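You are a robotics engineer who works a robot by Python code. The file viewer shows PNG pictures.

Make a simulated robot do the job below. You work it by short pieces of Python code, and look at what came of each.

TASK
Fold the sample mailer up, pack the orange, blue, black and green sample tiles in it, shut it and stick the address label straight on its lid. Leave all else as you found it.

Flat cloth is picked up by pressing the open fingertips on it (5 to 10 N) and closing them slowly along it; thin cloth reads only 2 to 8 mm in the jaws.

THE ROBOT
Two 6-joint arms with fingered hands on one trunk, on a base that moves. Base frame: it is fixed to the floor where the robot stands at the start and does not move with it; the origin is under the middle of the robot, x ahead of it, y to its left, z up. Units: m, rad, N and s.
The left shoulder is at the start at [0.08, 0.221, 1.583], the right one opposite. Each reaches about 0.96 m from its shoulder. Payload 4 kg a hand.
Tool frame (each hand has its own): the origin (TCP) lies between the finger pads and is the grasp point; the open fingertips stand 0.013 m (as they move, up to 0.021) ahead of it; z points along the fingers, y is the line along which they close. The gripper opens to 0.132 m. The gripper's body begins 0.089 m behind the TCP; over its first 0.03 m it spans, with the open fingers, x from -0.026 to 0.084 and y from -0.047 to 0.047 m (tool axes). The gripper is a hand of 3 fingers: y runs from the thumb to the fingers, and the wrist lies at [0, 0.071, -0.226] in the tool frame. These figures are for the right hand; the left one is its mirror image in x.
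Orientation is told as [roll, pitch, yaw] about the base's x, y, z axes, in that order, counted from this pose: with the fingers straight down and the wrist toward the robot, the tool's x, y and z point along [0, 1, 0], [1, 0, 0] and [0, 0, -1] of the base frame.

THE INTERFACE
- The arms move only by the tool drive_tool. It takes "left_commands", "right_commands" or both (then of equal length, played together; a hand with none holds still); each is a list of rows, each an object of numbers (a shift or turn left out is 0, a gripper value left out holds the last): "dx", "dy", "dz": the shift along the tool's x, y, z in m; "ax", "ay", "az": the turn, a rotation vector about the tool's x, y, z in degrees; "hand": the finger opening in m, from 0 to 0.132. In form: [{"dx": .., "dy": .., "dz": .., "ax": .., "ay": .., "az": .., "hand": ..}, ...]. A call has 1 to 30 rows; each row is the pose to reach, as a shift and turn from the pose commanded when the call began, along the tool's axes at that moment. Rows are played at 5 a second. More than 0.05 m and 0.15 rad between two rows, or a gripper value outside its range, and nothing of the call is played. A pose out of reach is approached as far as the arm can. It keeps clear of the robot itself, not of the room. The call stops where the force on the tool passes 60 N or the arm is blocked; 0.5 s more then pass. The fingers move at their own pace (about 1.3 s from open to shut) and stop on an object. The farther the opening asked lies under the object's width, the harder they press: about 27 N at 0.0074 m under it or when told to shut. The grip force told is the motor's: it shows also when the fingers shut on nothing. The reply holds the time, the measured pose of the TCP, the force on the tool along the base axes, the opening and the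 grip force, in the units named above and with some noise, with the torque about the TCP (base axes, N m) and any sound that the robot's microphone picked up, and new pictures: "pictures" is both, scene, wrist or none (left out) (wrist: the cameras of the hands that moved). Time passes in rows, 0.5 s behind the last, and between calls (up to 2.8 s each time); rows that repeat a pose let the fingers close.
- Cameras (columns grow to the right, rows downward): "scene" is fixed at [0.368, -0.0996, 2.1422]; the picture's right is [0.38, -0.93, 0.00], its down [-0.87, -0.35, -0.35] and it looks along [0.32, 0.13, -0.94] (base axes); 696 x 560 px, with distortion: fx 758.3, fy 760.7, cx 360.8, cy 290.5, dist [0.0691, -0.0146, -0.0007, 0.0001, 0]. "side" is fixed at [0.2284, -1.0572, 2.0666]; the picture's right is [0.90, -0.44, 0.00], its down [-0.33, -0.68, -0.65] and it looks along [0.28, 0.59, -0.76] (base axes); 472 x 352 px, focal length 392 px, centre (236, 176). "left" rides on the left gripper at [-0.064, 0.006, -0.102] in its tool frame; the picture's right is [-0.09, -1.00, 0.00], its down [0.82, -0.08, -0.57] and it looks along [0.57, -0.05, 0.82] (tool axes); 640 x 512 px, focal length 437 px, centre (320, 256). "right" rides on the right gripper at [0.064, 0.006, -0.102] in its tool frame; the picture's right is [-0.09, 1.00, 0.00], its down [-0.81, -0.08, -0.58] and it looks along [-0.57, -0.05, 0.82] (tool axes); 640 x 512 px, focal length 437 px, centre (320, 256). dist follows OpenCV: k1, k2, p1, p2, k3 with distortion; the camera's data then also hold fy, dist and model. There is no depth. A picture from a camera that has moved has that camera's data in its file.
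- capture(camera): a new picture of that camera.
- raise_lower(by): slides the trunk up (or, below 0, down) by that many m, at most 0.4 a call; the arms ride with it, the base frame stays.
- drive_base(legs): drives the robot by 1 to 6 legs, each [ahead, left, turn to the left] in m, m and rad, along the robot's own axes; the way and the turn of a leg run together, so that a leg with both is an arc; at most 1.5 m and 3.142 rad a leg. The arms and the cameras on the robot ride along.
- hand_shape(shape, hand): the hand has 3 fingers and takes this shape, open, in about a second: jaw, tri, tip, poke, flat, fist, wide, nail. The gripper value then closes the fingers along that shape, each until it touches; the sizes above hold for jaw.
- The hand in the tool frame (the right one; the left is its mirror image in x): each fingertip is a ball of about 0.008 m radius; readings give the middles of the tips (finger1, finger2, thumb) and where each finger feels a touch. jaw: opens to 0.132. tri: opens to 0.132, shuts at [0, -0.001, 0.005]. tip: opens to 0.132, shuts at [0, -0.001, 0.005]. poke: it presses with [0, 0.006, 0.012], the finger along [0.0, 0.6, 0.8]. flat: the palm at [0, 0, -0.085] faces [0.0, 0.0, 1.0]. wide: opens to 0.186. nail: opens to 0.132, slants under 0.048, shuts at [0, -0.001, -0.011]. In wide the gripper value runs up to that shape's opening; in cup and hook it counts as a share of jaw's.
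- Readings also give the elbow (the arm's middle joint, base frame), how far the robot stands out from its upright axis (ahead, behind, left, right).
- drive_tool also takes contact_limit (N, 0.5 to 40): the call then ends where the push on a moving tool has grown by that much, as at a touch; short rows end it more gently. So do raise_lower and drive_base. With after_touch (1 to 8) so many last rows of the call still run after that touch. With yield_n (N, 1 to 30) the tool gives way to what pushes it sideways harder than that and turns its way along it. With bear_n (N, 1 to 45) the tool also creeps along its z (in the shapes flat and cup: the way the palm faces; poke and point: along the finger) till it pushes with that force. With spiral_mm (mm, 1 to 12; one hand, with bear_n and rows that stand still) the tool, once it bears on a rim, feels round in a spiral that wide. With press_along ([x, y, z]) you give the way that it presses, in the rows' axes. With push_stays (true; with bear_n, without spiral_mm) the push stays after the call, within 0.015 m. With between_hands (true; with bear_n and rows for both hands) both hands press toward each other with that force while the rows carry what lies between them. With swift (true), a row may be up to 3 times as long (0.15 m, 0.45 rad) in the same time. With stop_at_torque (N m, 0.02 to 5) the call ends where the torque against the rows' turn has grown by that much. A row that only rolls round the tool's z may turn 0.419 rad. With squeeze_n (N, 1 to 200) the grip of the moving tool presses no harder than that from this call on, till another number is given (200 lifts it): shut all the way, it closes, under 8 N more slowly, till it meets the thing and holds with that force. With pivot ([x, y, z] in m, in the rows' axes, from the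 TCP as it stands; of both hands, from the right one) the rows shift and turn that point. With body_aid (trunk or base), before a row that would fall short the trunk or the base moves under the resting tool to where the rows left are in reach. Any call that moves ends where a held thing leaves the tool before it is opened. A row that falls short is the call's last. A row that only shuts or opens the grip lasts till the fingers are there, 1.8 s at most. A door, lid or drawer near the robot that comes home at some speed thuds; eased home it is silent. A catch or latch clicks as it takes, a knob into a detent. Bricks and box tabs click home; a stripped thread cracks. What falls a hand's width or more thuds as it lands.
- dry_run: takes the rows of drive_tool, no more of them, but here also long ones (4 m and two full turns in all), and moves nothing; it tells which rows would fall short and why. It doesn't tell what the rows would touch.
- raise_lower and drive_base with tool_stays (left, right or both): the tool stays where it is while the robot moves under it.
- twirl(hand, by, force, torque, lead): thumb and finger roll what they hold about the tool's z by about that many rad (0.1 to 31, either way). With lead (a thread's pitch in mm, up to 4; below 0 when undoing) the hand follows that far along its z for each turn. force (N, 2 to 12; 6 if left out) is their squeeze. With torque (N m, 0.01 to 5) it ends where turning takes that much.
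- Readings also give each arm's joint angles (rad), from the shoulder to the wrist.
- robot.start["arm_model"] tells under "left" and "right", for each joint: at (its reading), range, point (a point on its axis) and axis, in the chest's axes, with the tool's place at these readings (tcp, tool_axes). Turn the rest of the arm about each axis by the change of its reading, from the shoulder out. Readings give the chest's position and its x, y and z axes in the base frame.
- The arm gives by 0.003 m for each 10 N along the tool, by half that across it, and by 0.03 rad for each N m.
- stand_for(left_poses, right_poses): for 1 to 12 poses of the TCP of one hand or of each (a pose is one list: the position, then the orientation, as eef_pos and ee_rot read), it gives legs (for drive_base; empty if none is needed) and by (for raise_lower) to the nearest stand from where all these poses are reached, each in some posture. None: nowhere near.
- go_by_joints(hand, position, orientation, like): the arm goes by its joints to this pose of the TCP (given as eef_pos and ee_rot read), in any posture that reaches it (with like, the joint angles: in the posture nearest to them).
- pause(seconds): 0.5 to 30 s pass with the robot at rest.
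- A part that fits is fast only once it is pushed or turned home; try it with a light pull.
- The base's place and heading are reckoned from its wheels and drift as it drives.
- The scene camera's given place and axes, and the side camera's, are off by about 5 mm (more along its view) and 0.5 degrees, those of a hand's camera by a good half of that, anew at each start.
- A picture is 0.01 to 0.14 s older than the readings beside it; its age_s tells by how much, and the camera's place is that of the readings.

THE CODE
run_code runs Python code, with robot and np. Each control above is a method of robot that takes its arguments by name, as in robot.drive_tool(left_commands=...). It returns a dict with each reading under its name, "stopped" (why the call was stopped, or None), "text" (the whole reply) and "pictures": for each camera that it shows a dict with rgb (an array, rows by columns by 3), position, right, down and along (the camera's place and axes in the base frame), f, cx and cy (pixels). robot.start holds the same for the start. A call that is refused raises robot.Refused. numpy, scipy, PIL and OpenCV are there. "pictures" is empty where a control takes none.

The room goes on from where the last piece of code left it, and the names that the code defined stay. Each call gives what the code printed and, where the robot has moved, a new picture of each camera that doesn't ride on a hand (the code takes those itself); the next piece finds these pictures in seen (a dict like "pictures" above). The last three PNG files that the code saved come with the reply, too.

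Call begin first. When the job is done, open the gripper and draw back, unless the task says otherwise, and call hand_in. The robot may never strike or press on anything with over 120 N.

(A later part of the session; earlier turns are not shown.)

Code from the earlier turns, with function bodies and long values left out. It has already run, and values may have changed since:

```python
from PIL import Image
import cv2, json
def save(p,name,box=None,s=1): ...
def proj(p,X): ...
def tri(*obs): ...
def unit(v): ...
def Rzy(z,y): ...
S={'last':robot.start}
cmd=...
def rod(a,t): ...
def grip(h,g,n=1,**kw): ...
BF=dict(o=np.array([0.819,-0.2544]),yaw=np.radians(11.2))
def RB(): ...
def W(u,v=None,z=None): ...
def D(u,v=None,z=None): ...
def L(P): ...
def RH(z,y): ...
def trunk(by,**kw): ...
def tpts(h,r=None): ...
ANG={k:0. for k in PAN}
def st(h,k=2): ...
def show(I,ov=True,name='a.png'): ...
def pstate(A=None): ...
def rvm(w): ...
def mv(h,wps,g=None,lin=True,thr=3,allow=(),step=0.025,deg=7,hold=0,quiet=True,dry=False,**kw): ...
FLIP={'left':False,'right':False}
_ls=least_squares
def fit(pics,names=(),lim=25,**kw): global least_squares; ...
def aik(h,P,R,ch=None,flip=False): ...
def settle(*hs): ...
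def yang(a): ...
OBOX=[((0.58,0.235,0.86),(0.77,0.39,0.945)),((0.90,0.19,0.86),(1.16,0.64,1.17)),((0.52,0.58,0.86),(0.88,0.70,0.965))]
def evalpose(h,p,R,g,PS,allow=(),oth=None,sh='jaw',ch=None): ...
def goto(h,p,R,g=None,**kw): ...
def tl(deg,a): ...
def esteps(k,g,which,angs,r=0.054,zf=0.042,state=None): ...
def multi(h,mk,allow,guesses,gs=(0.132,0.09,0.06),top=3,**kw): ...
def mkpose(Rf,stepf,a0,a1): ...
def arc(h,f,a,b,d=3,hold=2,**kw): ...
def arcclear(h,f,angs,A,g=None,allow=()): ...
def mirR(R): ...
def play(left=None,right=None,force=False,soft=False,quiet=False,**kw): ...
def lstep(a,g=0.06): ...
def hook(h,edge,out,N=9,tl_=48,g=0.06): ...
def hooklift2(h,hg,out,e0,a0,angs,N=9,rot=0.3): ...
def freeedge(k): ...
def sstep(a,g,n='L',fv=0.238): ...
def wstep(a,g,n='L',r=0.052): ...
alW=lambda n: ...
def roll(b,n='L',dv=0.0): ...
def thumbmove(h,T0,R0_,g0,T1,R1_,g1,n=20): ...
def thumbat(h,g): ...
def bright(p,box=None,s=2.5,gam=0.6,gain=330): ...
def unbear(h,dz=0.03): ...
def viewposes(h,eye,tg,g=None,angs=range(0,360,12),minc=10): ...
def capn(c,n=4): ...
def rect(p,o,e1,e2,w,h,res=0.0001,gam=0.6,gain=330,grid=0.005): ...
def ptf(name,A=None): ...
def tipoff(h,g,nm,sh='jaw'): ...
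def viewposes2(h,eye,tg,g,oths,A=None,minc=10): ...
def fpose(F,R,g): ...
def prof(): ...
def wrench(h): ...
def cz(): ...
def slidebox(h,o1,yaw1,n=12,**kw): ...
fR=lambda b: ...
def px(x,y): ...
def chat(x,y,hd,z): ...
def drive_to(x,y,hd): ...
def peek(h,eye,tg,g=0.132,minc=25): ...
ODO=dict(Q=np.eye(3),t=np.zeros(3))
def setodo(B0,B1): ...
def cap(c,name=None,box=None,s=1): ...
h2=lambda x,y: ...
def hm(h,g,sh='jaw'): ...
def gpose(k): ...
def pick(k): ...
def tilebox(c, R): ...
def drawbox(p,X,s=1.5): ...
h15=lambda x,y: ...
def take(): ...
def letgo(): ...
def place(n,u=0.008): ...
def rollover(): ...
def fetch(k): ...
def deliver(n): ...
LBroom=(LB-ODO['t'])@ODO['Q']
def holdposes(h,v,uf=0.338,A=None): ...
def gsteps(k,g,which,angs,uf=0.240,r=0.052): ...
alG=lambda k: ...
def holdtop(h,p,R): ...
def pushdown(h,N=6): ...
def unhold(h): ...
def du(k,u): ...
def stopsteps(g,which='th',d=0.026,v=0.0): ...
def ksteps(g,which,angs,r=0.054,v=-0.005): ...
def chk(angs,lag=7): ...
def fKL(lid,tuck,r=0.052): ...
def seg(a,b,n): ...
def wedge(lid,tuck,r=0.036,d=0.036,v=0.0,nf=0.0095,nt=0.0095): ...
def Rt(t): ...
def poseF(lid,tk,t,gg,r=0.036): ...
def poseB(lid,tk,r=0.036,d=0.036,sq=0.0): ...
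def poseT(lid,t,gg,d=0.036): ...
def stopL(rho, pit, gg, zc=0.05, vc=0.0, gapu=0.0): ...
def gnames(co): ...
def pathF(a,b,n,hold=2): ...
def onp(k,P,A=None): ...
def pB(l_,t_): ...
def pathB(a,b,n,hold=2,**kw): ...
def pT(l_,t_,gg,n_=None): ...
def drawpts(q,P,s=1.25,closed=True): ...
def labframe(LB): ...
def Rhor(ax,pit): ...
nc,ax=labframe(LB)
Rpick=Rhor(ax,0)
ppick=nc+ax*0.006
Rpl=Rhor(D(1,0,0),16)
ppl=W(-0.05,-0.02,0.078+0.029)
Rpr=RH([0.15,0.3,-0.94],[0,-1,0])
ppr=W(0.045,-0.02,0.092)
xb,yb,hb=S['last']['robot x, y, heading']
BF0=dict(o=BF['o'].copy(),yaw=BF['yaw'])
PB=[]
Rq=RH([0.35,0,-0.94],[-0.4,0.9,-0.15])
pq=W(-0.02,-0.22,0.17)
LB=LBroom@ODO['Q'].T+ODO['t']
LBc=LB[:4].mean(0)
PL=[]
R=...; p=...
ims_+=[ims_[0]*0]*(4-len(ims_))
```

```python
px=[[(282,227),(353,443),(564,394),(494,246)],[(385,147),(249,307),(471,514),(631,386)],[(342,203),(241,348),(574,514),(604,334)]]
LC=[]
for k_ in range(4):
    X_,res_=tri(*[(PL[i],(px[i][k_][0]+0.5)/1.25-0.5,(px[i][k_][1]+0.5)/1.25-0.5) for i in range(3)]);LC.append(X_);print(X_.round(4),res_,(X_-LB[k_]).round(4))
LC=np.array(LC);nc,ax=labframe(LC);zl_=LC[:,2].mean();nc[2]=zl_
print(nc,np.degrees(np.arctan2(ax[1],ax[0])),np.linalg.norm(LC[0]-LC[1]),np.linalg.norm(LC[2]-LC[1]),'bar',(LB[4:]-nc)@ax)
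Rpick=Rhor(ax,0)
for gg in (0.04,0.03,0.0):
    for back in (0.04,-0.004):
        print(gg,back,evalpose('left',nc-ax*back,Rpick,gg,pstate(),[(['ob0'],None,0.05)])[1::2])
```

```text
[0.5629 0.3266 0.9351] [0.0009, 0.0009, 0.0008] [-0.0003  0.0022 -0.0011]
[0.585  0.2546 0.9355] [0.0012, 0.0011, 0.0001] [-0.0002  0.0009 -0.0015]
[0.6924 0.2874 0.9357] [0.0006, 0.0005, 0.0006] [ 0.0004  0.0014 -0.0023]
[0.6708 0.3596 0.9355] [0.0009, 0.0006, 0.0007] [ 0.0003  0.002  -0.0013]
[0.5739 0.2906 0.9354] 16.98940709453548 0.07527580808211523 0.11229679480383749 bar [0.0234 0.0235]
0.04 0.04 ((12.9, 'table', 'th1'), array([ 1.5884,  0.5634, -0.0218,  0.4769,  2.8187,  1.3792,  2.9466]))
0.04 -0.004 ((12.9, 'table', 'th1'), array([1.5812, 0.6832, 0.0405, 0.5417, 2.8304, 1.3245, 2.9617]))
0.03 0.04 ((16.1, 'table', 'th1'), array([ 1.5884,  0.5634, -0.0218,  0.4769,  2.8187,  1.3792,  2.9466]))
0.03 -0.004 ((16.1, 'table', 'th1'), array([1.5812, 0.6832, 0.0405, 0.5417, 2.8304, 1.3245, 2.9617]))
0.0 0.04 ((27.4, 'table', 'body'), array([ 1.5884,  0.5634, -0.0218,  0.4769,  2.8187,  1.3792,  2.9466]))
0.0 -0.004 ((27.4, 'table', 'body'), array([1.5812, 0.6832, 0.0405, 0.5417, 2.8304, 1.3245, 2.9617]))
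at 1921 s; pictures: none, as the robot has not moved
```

```python
xb,yb,hb=S['last']['robot x, y, heading']
Rpl=Rhor(D(1,0,0),16);ppl=W(-0.05,-0.02,0.078+0.029)
Rpr=RH([0.35,0.35,-0.87],[0,-1,0]);ppr=W(0.045,-0.02,0.092)
out=[]
for x_ in (0.12,0.08,0.04):
  for y_ in (-0.05,0.0,0.05,0.10):
    for h_ in (hb,):
      for z_ in (1.48,1.40,1.33):
        ch=chat(x_,y_,h_,z_);o=[]
        for h,p,R in (('left',nc+ax*0.006,Rpick),('left',nc-ax*0.05,Rpick),('left',ppl,Rpl),('right',ppr,Rpr)):
            q,mg,el=aik(h,p,R,ch,False);o.append((round(float(mg.min()),2),int(mg.argmin())))
        out.append((min(o)[0],x_,y_,z_,o))
out.sort(reverse=True)
for o in out[:10]: print(o)
```

```text
(0.49, 0.12, 0.05, 1.48, [(0.5, 2), (0.52, 1), (0.5, 2), (0.49, 5)])
(0.42, 0.08, 0.05, 1.4, [(0.43, 2), (0.47, 3), (0.58, 5), (0.42, 5)])
(0.41, 0.12, 0.1, 1.48, [(0.67, 2), (0.6, 1), (0.59, 2), (0.41, 5)])
(0.38, 0.12, 0.05, 1.4, [(0.48, 3), (0.43, 3), (0.51, 2), (0.38, 5)])
(0.36, 0.04, 0.05, 1.4, [(0.37, 2), (0.52, 3), (0.64, 5), (0.36, 3)])
(0.35, 0.08, 0.1, 1.4, [(0.56, 3), (0.5, 3), (0.6, 5), (0.35, 5)])
(0.34, 0.08, 0.05, 1.48, [(0.41, 2), (0.61, 1), (0.63, 2), (0.34, 3)])
(0.33, 0.04, 0.1, 1.33, [(0.43, 3), (0.35, 3), (0.5, 5), (0.33, 5)])
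(0.31, 0.12, 0.1, 1.4, [(0.51, 3), (0.46, 3), (0.54, 5), (0.31, 5)])
(0.31, 0.04, 0.1, 1.4, [(0.45, 2), (0.56, 3), (0.66, 5), (0.31, 3)])
at 1921 s; pictures: none, as the robot has not moved
```

```python
BF0=dict(o=BF['o'].copy(),yaw=BF['yaw'])
p,R=cmd['left'];mv('left',[(p+[0,-0.03,0.05],R)]);settle('left')
trunk(0.03);drive_to(0.09,0.05,hb)
PB=[]
for h,eye,tg in (('right',[-0.10,-0.16,0.27],[0,0,0.07]),('left',[-0.14,0.12,0.27],[0,0,0.07])):
    vp=viewposes(h,eye,tg,0.132,minc=25);print(h,len(vp))
    if vp: c_,p,R,w=vp[0];goto(h,p,R,0.132);PB.append(capn(h,3))
fit(PB,[],search=(0.008,0.005,0.003));print(BF['o']-BF0['o'],np.degrees(BF['yaw']-BF0['yaw']))
Q_=rod([0,0,1],BF['yaw']-BF0['yaw']);t_=np.r_[BF['o'],0]-Q_@np.r_[BF0['o'],0];LC=LC@Q_.T+t_;setodo(BF0,BF)
goto('right',W(-0.02,-0.22,0.17),RH([0.35,0,-0.94],[-0.4,0.9,-0.15]))
PL=[]
for eye in ([0.50,0.22,1.07],[0.58,0.36,1.12]):
    vp=viewposes('left',L(eye),L(LBc+[-0.02,0,0]),0.132,minc=20);print(eye,len(vp))
    if not vp: continue
    c_,p,R,w=vp[0];goto('left',p,R,0.132);PL.append(capn('left',4))
Image.fromarray(np.hstack([drawpts(q,LC) for q in PL])).save('a.png');show(dict(zip('ab',PB)),True,'b.png')
```

```text
[0.0861, -0.0516, 1.4309] None
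[0.0909, 0.0552, -0.015] None [0.0956, 0.0516, 1.4312]
right 15
left 9
fit n [136, 145] med 0.19 o [ 0.7554 -0.0268] yaw 6.34 {}
[-0.0001  0.0013] -0.17068331491076552
[0.5, 0.22, 1.07] 16
[0.58, 0.36, 1.12] 10
at 1946 s; pictures: scene, side, a.png, b.png
```

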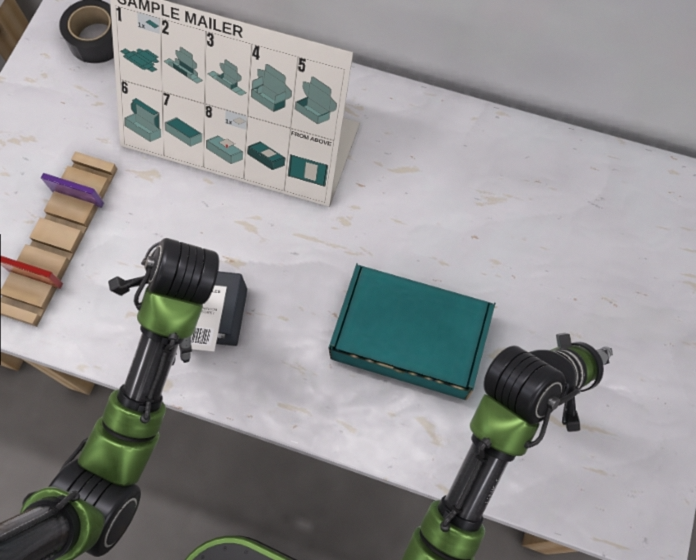

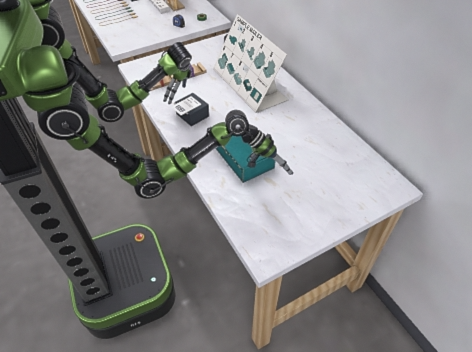

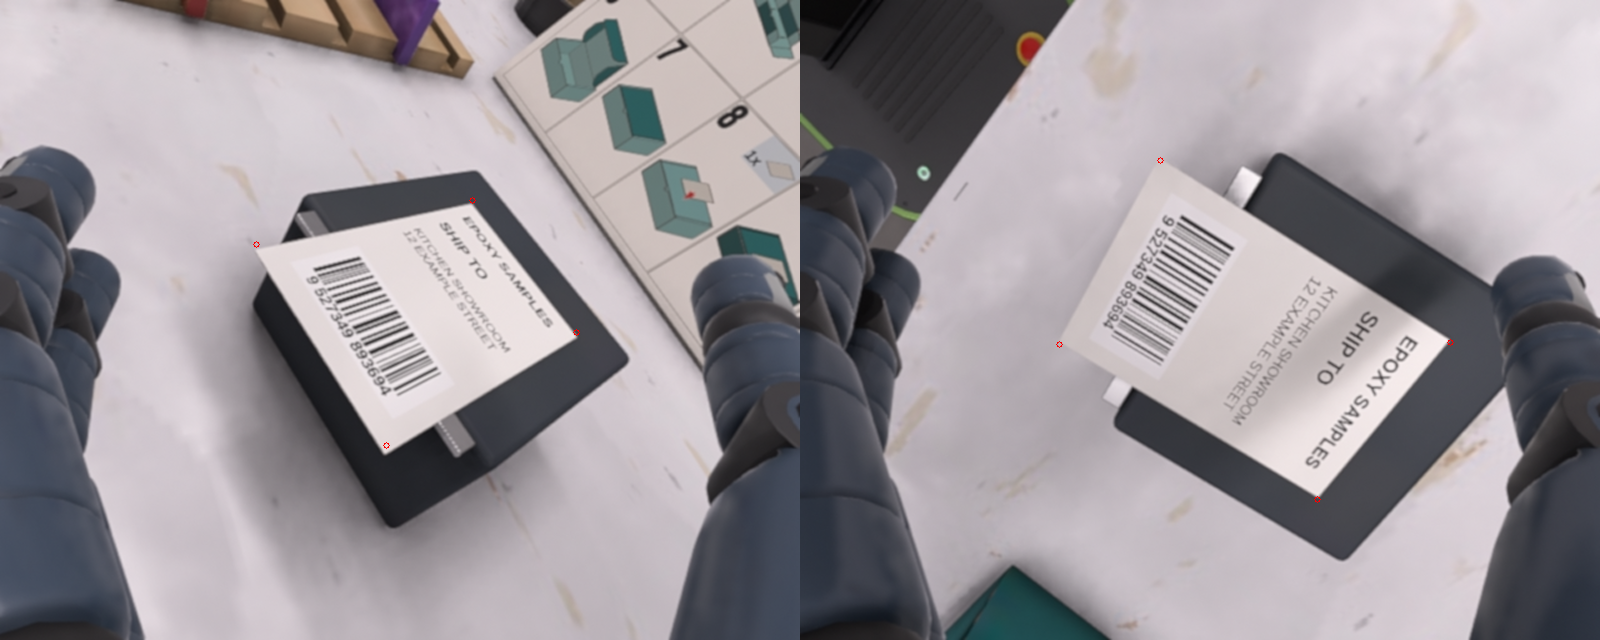

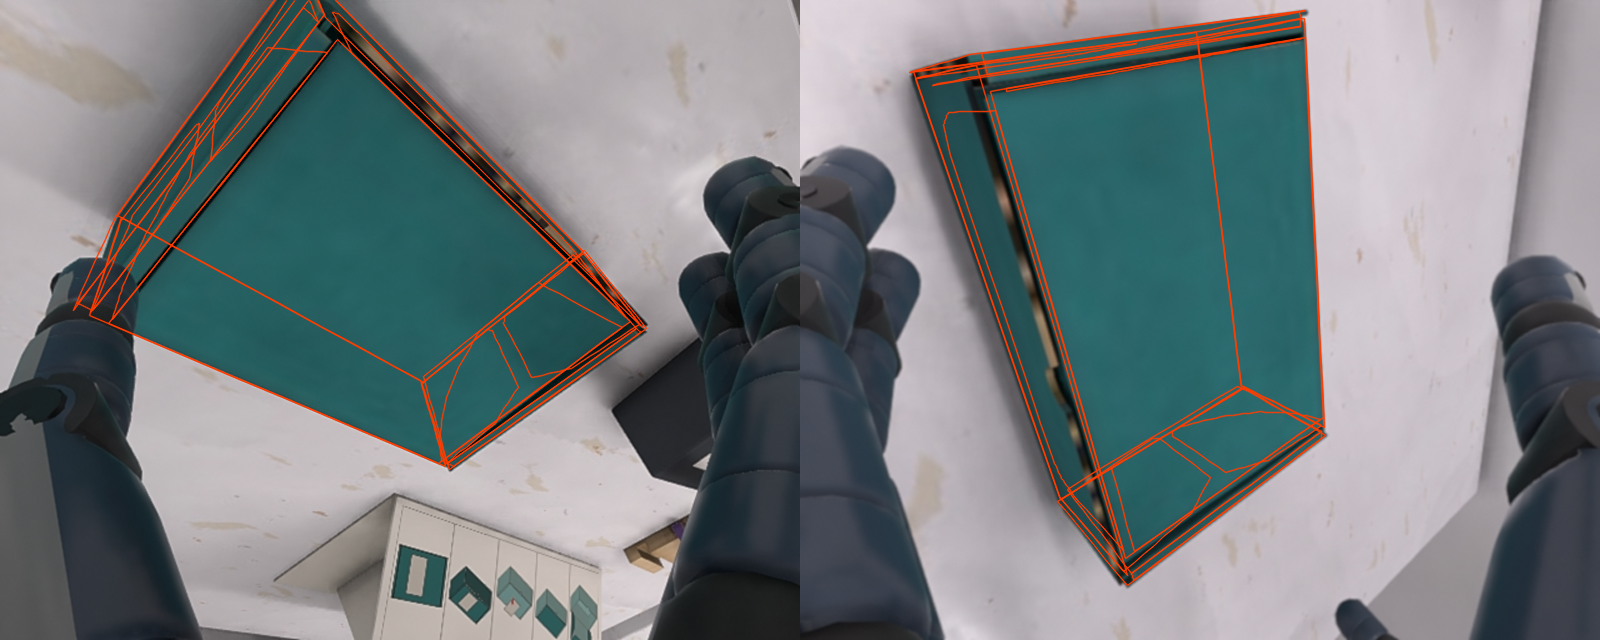

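```python
nc,ax=labframe(LC);nc[2]=LC[:,2].mean()-0.0003;Rpick=Rhor(ax,0)
ppre=nc-ax*0.04
goto('left',ppre+[0,0,0.04]-ax*0.02,Rpick,0.03)
mv('left',[(ppre,Rpick)],allow=[(['ob0'],None,0.02)],step=0.012,hold=2);settle('left')
print(cmd['left'][0]-ppre,np.degrees(cv2.Rodrigues(cmd['left'][1]@Rpick.T)[0].ravel()))
q1=capn('left',4);im=drawpts(q1,LC,2)
Image.fromarray(im).save('a.png')
```

```text
[ 0.0025  0.0006 -0.0006] [-0.1065  0.1896 -0.0884]
at 1961 s; pictures: scene, side, a.png
```

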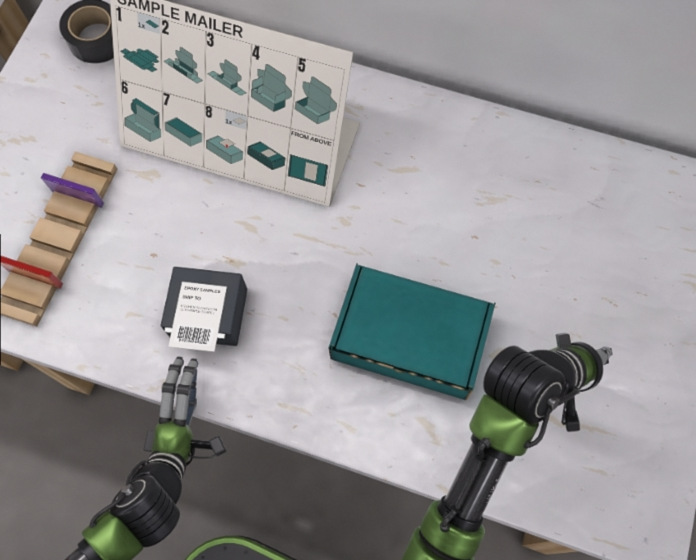

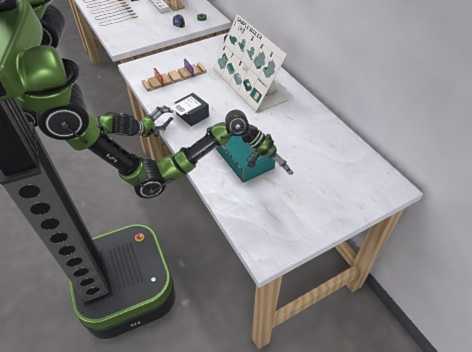

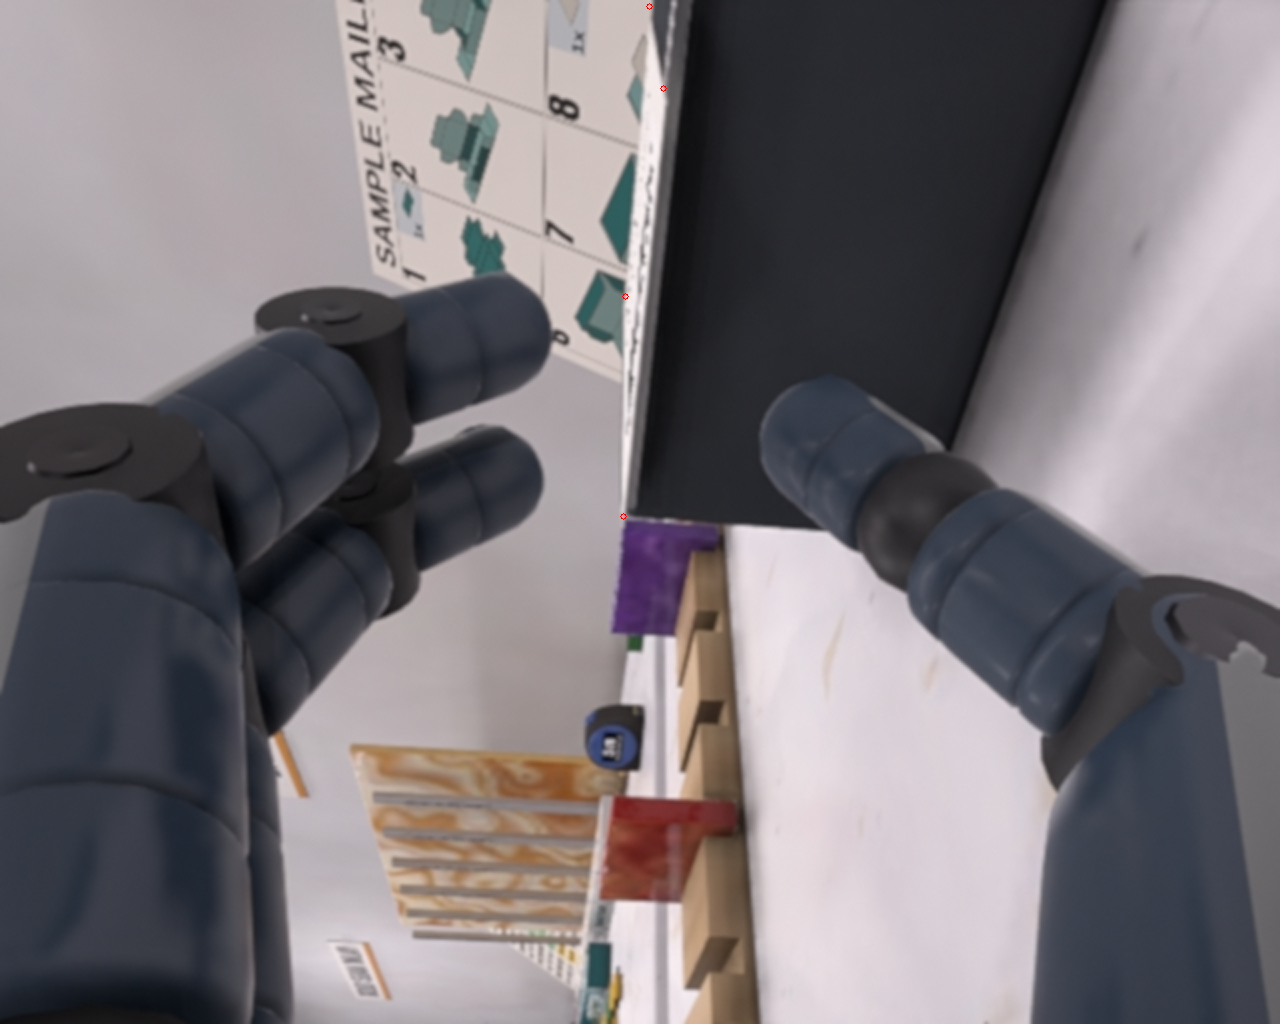

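```python
nc[2]-=0.0005
pk_=nc+ax*0.0055
ps=[(ppre+(pk_-ppre)*s_,Rpick) for s_ in np.linspace(0,1,9)[1:]]
r=play(left=ps+[ps[-1]],quiet=True,contact_limit=3);settle('left');print(r['stopped'],(cmd['left'][0]-pk_).round(4));st('left')
q1=capn('left',3)
if not r['stopped'] and all(t is None for t in tpts('left')):
    e_=pk_-cmd['left'][0]
    if np.linalg.norm(e_)>0.001: play(left=[(pk_,Rpick)]*2,quiet=True)
    r=grip('left',0.0,4,squeeze_n=12,soft=True);st('left');print(r['left_finger_gap'],r['left_grip_force'],r['left_fingertips'])
q2=capn('left',3)
Image.fromarray(np.hstack([drawpts(q1,LC),drawpts(q2,LC)])).save('a.png')
q_=capn('scene',4);c_=proj(q_,nc)[0].astype(int);save(q_,'b.png',(c_[0]-70,c_[1]-95,c_[0]+70,c_[1]+45),6)
```

```text
None [-0.0013 -0.0024  0.0013]
  tip [-0.137   0.3363  0.0516] F [-0.3 -0.1 -0.1] touch [None, None, None]  []
  left L [-0.1393  0.3389  0.0738] F [0.4 0.3 0.8] gap 0.0002 g 11.9 q [-0.21 -0.49  1.95 -0.6  -0.74  0.81]
  tip [-0.1368  0.3395  0.068 ] F [0.4 0.3 0.8] touch [[-0.1322, 0.3281, 0.075], [-0.1365, 0.3514, 0.0743], [-0.1375, 0.3391, 0.0732]]  []
0.0002 11.9 [[-0.0121, 0.0074, 0.0053], [0.0118, 0.0077, 0.0054], [0.0002, -0.0058, 0.0026]]
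at 1966 s; pictures: scene, side, a.png, b.png
```

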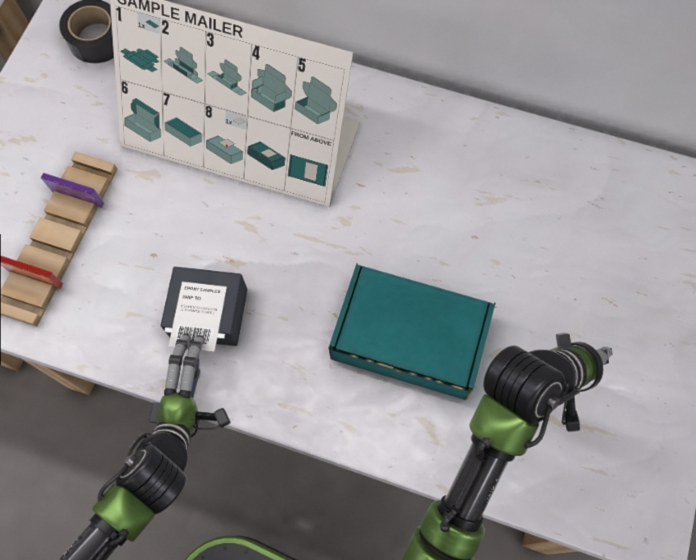

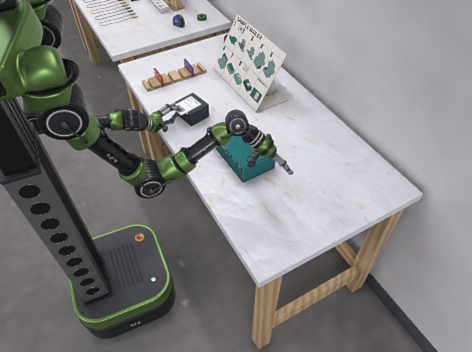

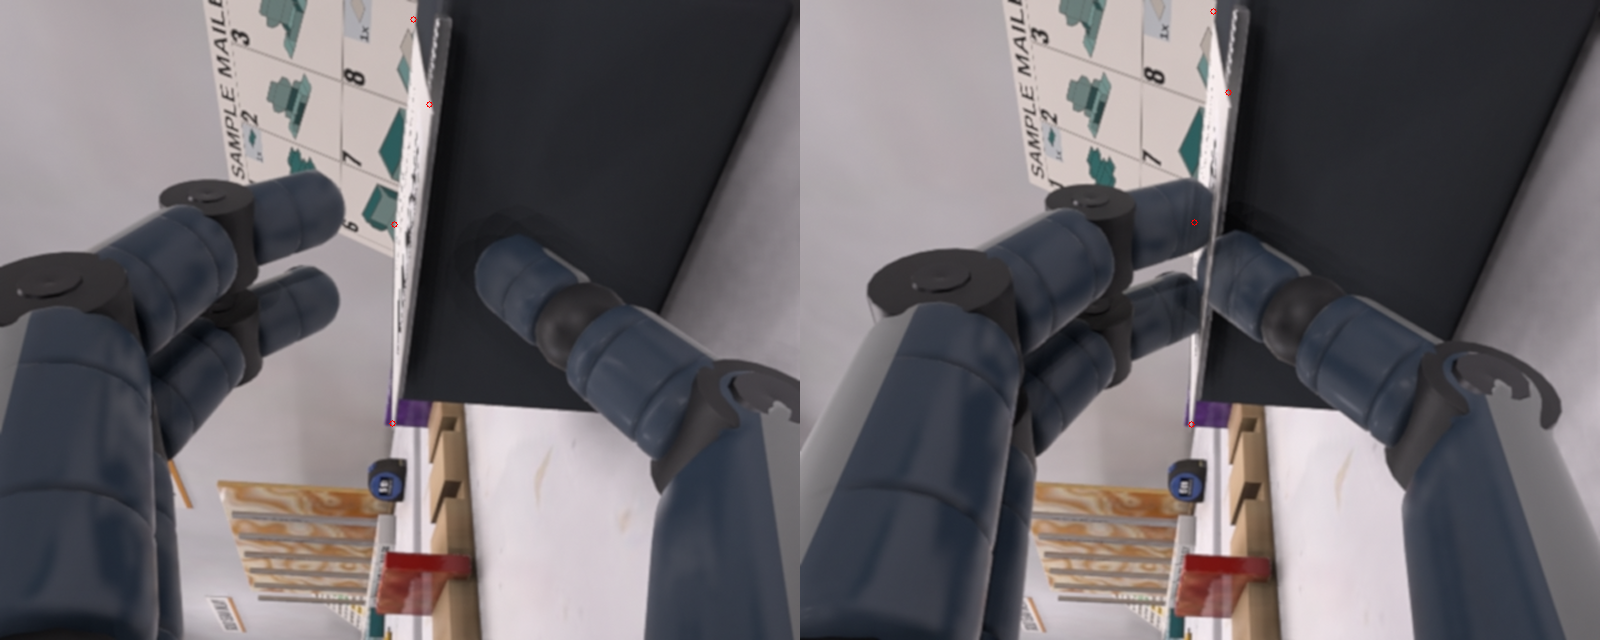

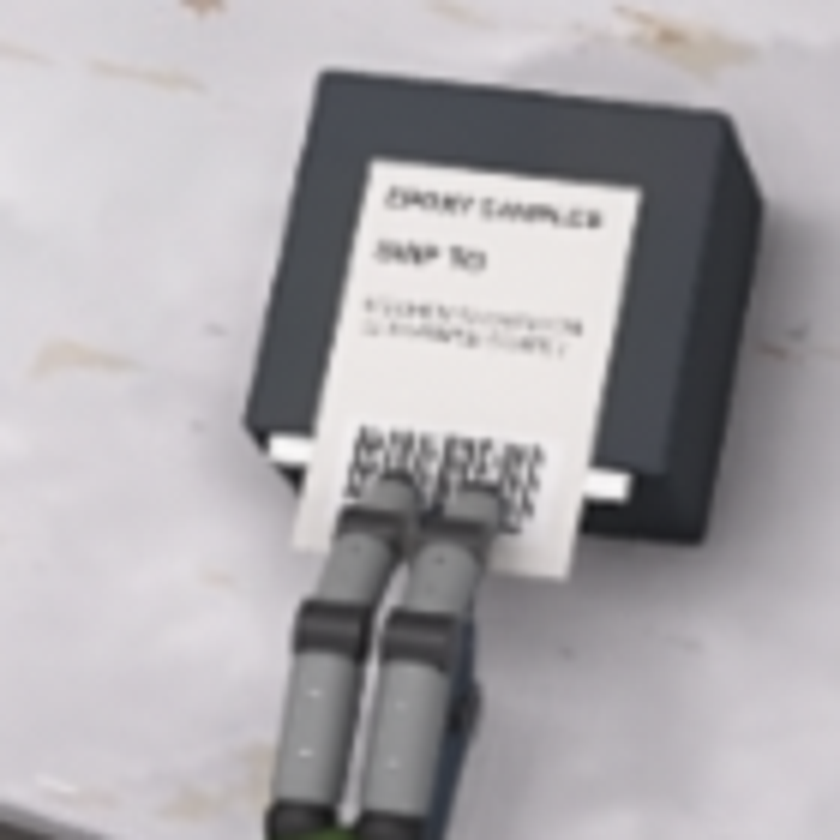

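```python
pg_,Rg_=cmd['left']
for back,up in ((0.001,0.002),(0.002,0.005),(0.004,0.009),(0.007,0.014)):
    r=play(left=[(pg_-ax*back+[0,0,up],Rg_)]*3,quiet=True,soft=True);print(back,up,(np.array(r['left_mean force'])@Rg_).round(1),r['left_finger_gap'],r['stopped']);st('left')
    if np.linalg.norm(r['left_mean force'])>5: break
q2=capn('left',3);save(q2,'a.png',None,1.6)
q_=capn('side',4);c_=proj(q_,nc)[0].astype(int);a_=np.array(Image.fromarray(q_['rgb']).crop((c_[0]-35,c_[1]-40,c_[0]+45,c_[1]+30)).resize((960,840),Image.BICUBIC))
q_=capn('scene',4);c_=proj(q_,nc)[0].astype(int);b_=np.array(Image.fromarray(q_['rgb']).crop((c_[0]-70,c_[1]-95,c_[0]+70,c_[1]+45)).resize((840,840),Image.BICUBIC))
Image.fromarray(np.hstack([a_,b_])).save('b.png')
```

```text
0.001 0.002 [1.1 1.2 2.7] 0.0002 None
  tip [-0.1366  0.3387  0.0682] F [2.5 1.5 1.2] touch [[-0.1322, 0.3278, 0.0741], [-0.1367, 0.3516, 0.0748], [-0.1363, 0.3395, 0.0739]]  []
0.002 0.005 [ 0.1  0.2 -0.2] 0.0002 None
  tip [-0.1363  0.3399  0.0726] F [-0.2  0.1  0.2] touch [[-0.1328, 0.3282, 0.0792], [-0.1376, 0.3514, 0.079], [-0.1374, 0.3396, 0.079]]  []
0.004 0.009 [0.2 0.1 0. ] 0.0002 None
  tip [-0.1386  0.3383  0.0769] F [-0.   0.2  0.1] touch [[-0.1365, 0.326, 0.0836], [-0.139, 0.3494, 0.0831], [-0.1392, 0.3388, 0.0832]]  []
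0.007 0.014 [ 0.3 -0.  -0.7] 0.0002 None
  tip [-0.1432  0.3386  0.0805] F [-0.8  0.1 -0. ] touch [[-0.1405, 0.3263, 0.0868], [-0.1446, 0.3493, 0.087], [-0.1435, 0.3386, 0.0881]]  []
at 1969 s; pictures: scene, side, a.png, b.png
```

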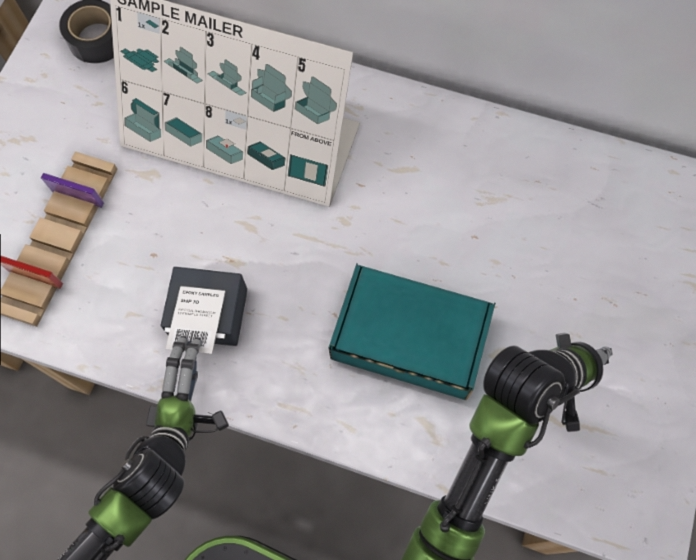

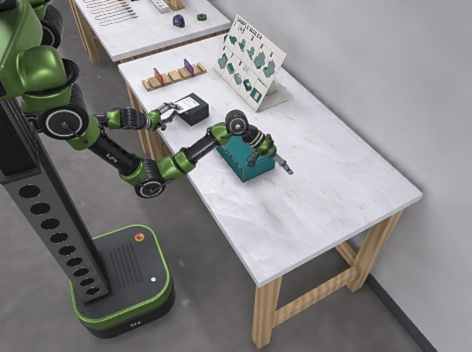

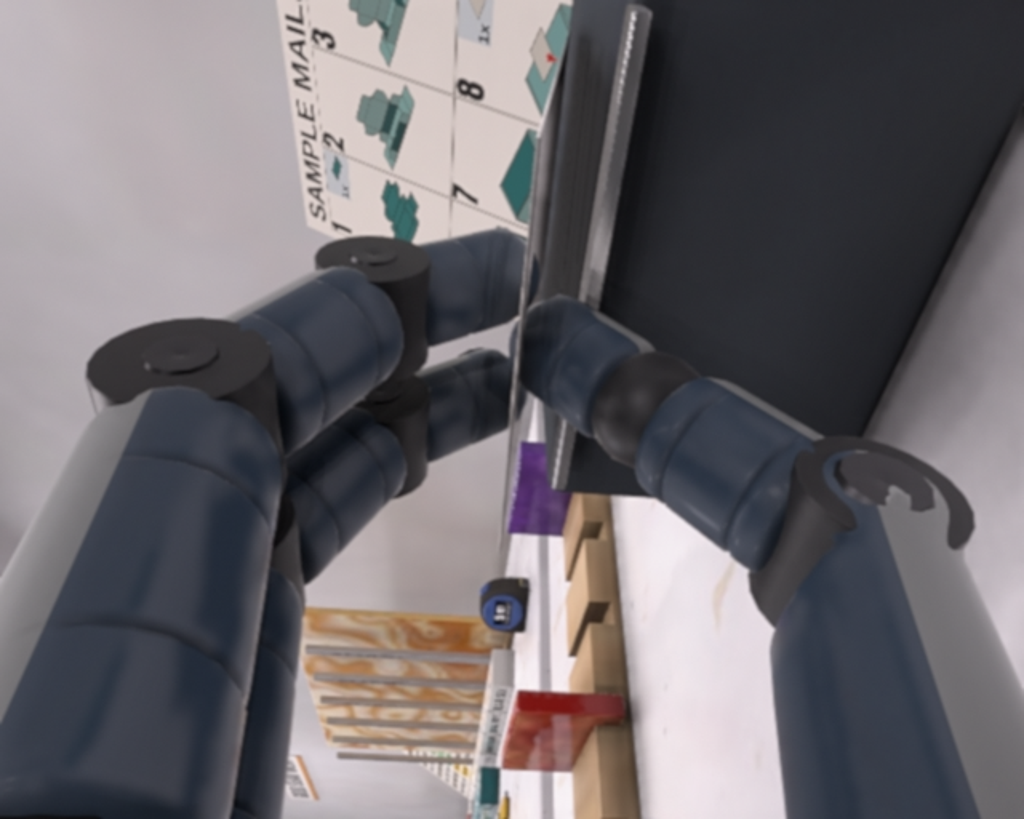

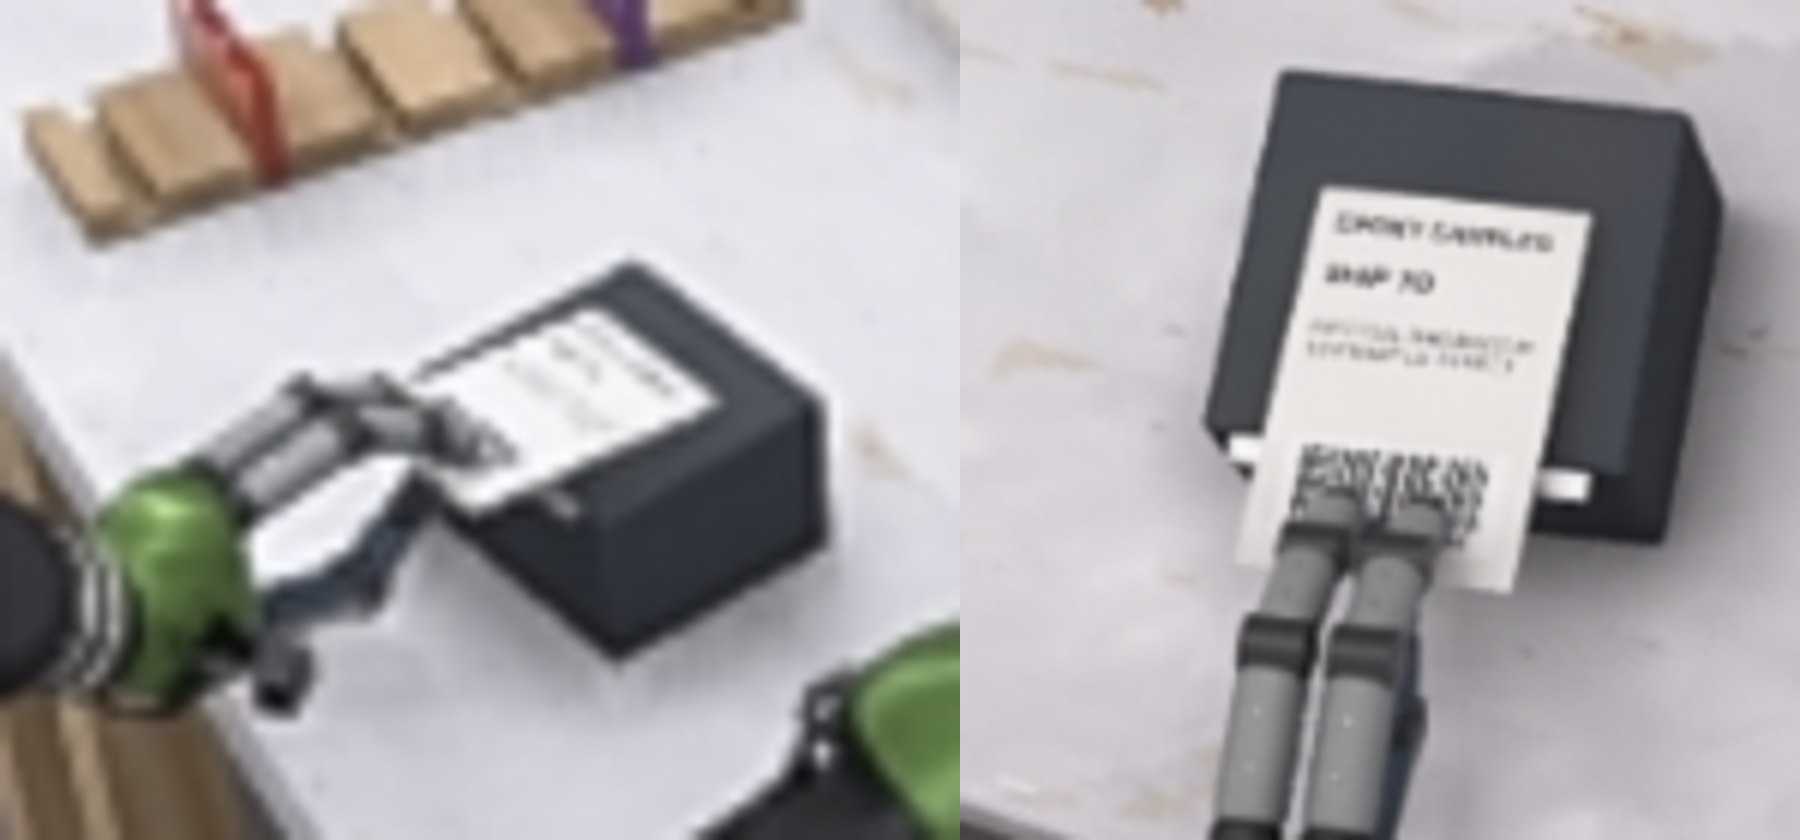

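```python
settle('left');p,R=cmd['left']
mv('left',[(p+[0,0,0.03]-ax*0.005,R),(p+[0,0,0.075]-ax*0.015,R)],allow=[(['ob0'],None,0.05)],step=0.01,thr=0);st('left')
Rh_=Rhor(D(1,0,0),6);ph_=W(-0.051,-0.02,0.165)
mv('left',[(ph_,Rh_)],step=0.015,deg=3,hold=2);settle('left');st('left');print(S['last']['left_fingertips'])
q2=capn('left',3);save(q2,'a.png',None,1.6)
```

```text
tip [-0.1575  0.3364  0.1566] F [ 0.4 -0.2  0.2] touch [[-0.1547, 0.3244, 0.1623], [-0.1593, 0.3466, 0.1629], [-0.1579, 0.336, 0.1637]]  []
  tip [-0.0472 -0.0219  0.1616] F [-0.  -0.2  0. ] touch [[-0.0459, -0.034, 0.1682], [-0.0457, -0.0107, 0.168], [-0.0476, -0.0219, 0.1688]]  []
[[-0.012, 0.0054, 0.0048], [0.0113, 0.0064, 0.0046], [-0.0001, -0.0065, 0.0035]]
at 1978 s; pictures: scene, side, a.png
```

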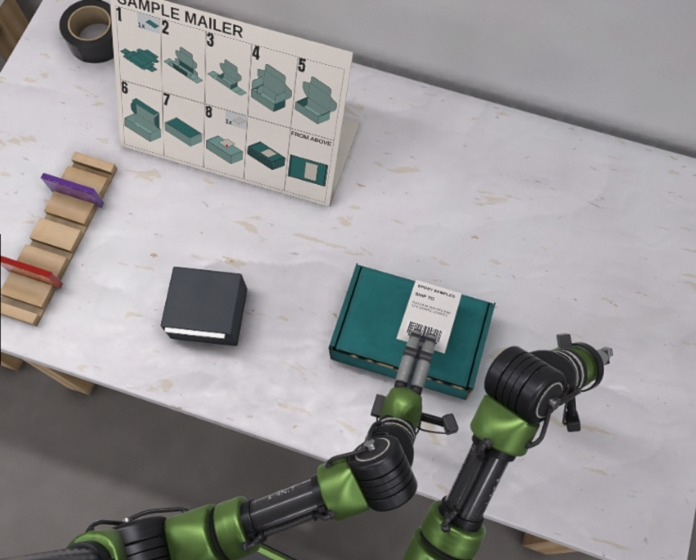

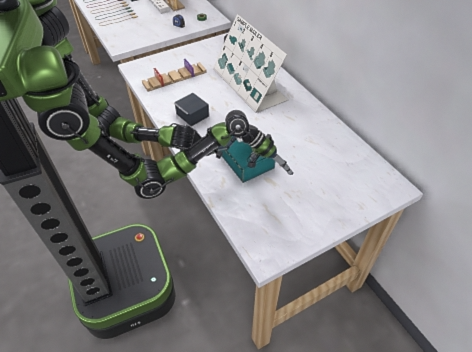

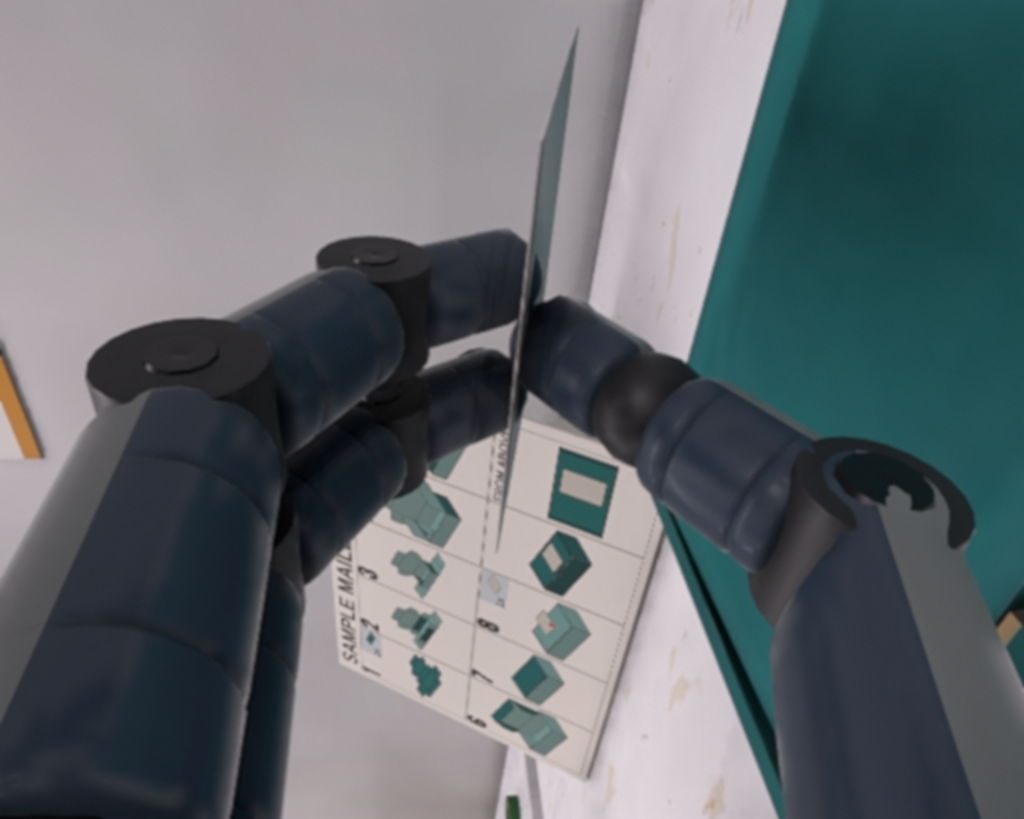

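```python
LW,LL=0.0750,0.1122
def labpts(Rl_,cl_): return cl_+np.array([[-LL/2,LW/2,0],[-LL/2,-LW/2,0],[LL/2,-LW/2,0],[LL/2,LW/2,0]])@Rl_.T
def labedges(q,C,srch=6,n=14):
    im=cv2.GaussianBlur(q['rgb'].astype(np.float32).min(2),(0,0),0.7);uv=proj(q,C);ctr=uv.mean(0);out=[]
    for i in range(4):
        for s_ in np.linspace(0.06,0.94,n):
            P=C[i]+(C[(i+1)%4]-C[i])*s_;a=proj(q,P)[0];t=unit(proj(q,P+(C[(i+1)%4]-C[i])*0.02)[0]-a);nn=np.array([t[1],-t[0]])
            if nn@(a-ctr)<0: nn=-nn
            ds=np.arange(-srch-3,srch+3.01,0.25);pts=(a+ds[:,None]*nn).astype(np.float32)
            if pts.min()<1 or pts[:,0].max()>im.shape[1]-2 or pts[:,1].max()>im.shape[0]-2: continue
            v=cv2.remap(im,pts[None,:,0],pts[None,:,1],cv2.INTER_LINEAR)[0];gd=v[:-8]-v[8:];k=8+int(np.argmax(gd[8:-8]))
            hi,lo=v[k-4:k].mean(),v[k+9:k+13].mean()
            if hi<120 or hi-lo<70: continue
            w=np.clip(gd[k-4:k+5],0,None);d=(ds[k:k+9]*w).sum()/w.sum();out.append((i,s_,a+d*nn,nn))
    return out
def labfit(pics,Rl_,cl_,srch=(14,6,3),free=(0,1,2,3,4,5),prior=None,verbose=True):
    free=list(free)
    for sr in srch:
        E=[labedges(q,labpts(Rl_,cl_),sr) for q in pics]
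        def mk(x):
            z=np.zeros(6);z[free]=x;return Rl_@rvm(z[3:]),cl_+Rl_@z[:3]
        def f(x):
            C=labpts(*mk(x));r=[]
            for q,e in zip(pics,E):
                if e:
                    P=np.array([C[i]+(C[(i+1)%4]-C[i])*s_ for i,s_,_,_ in e]);r.append(((proj(q,P)-np.array([a[2] for a in e]))*np.array([a[3] for a in e])).sum(1))
            if prior: r.append(prior(C))
            return np.concatenate(r+[x*5])
        s=_ls(f,np.zeros(len(free)),loss='soft_l1',f_scale=0.7,x_scale=0.01);Rl_,cl_=mk(s.x)
    if verbose:
        Rb=RB().T@Rl_;print('n',[len(e) for e in E],'med %.2f'%np.median(np.abs(s.fun)),'centre',L(cl_).round(4),'yaw %.2f pitch %.2f roll %.2f'%(np.degrees(np.arctan2(Rb[1,0],Rb[0,0])),np.degrees(np.arcsin(-Rb[2,0])),np.degrees(np.arcsin(Rb[2,1]))))
    return Rl_,cl_
def drawlab(q,C,s=1.25,extra=None):
    im=cv2.resize(q['rgb'],None,fx=s,fy=s,interpolation=cv2.INTER_CUBIC)
    for P,col in [(C,(255,0,0))]+(extra or []):
        uv=(proj(q,P)+0.5)*s-0.5;cv2.polylines(im,[np.round(uv*16).astype(np.int32)],True,col,1,cv2.LINE_AA,4)
    return im
pl_,Rl0=cmd['left']
Rlab=np.stack([Rl0[:,2],Rl0[:,0],Rl0[:,1]],1)@rod([0,1,0],np.radians(4));clab=pl_+Rl0[:,2]*0.005+Rlab[:,0]*(LL/2-0.0105)
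OBOX.append((tuple(clab-[0.065,0.05,0.015]),tuple(clab+[0.065,0.05,0.015])))
PR=[]
for eye in ([0.02,-0.19,0.30],[0.07,-0.07,0.35]):
    vp=viewposes('right',eye,L(clab)+[0,0,-0.02],0.132,minc=22);print(eye,len(vp))
    if vp: c_,p,R,w=vp[0];goto('right',p,R,0.132);PR.append(capn('right',4))
Rlab,clab=labfit(PR,Rlab,clab,srch=(22,10,4,3))
Image.fromarray(np.hstack([drawlab(q,labpts(Rlab,clab)) for q in PR])).save('a.png')
Image.fromarray(drawlab(capn('left',3),labpts(Rlab,clab),1.6)).save('b.png')
```

```text
[0.02, -0.19, 0.3] 8
[0.07, -0.07, 0.35] 0
n [34] med 0.03 centre [-0.0037 -0.0223  0.1561] yaw -1.03 pitch 12.66 roll -0.24
at 1982 s; pictures: scene, side, a.png, b.png
```

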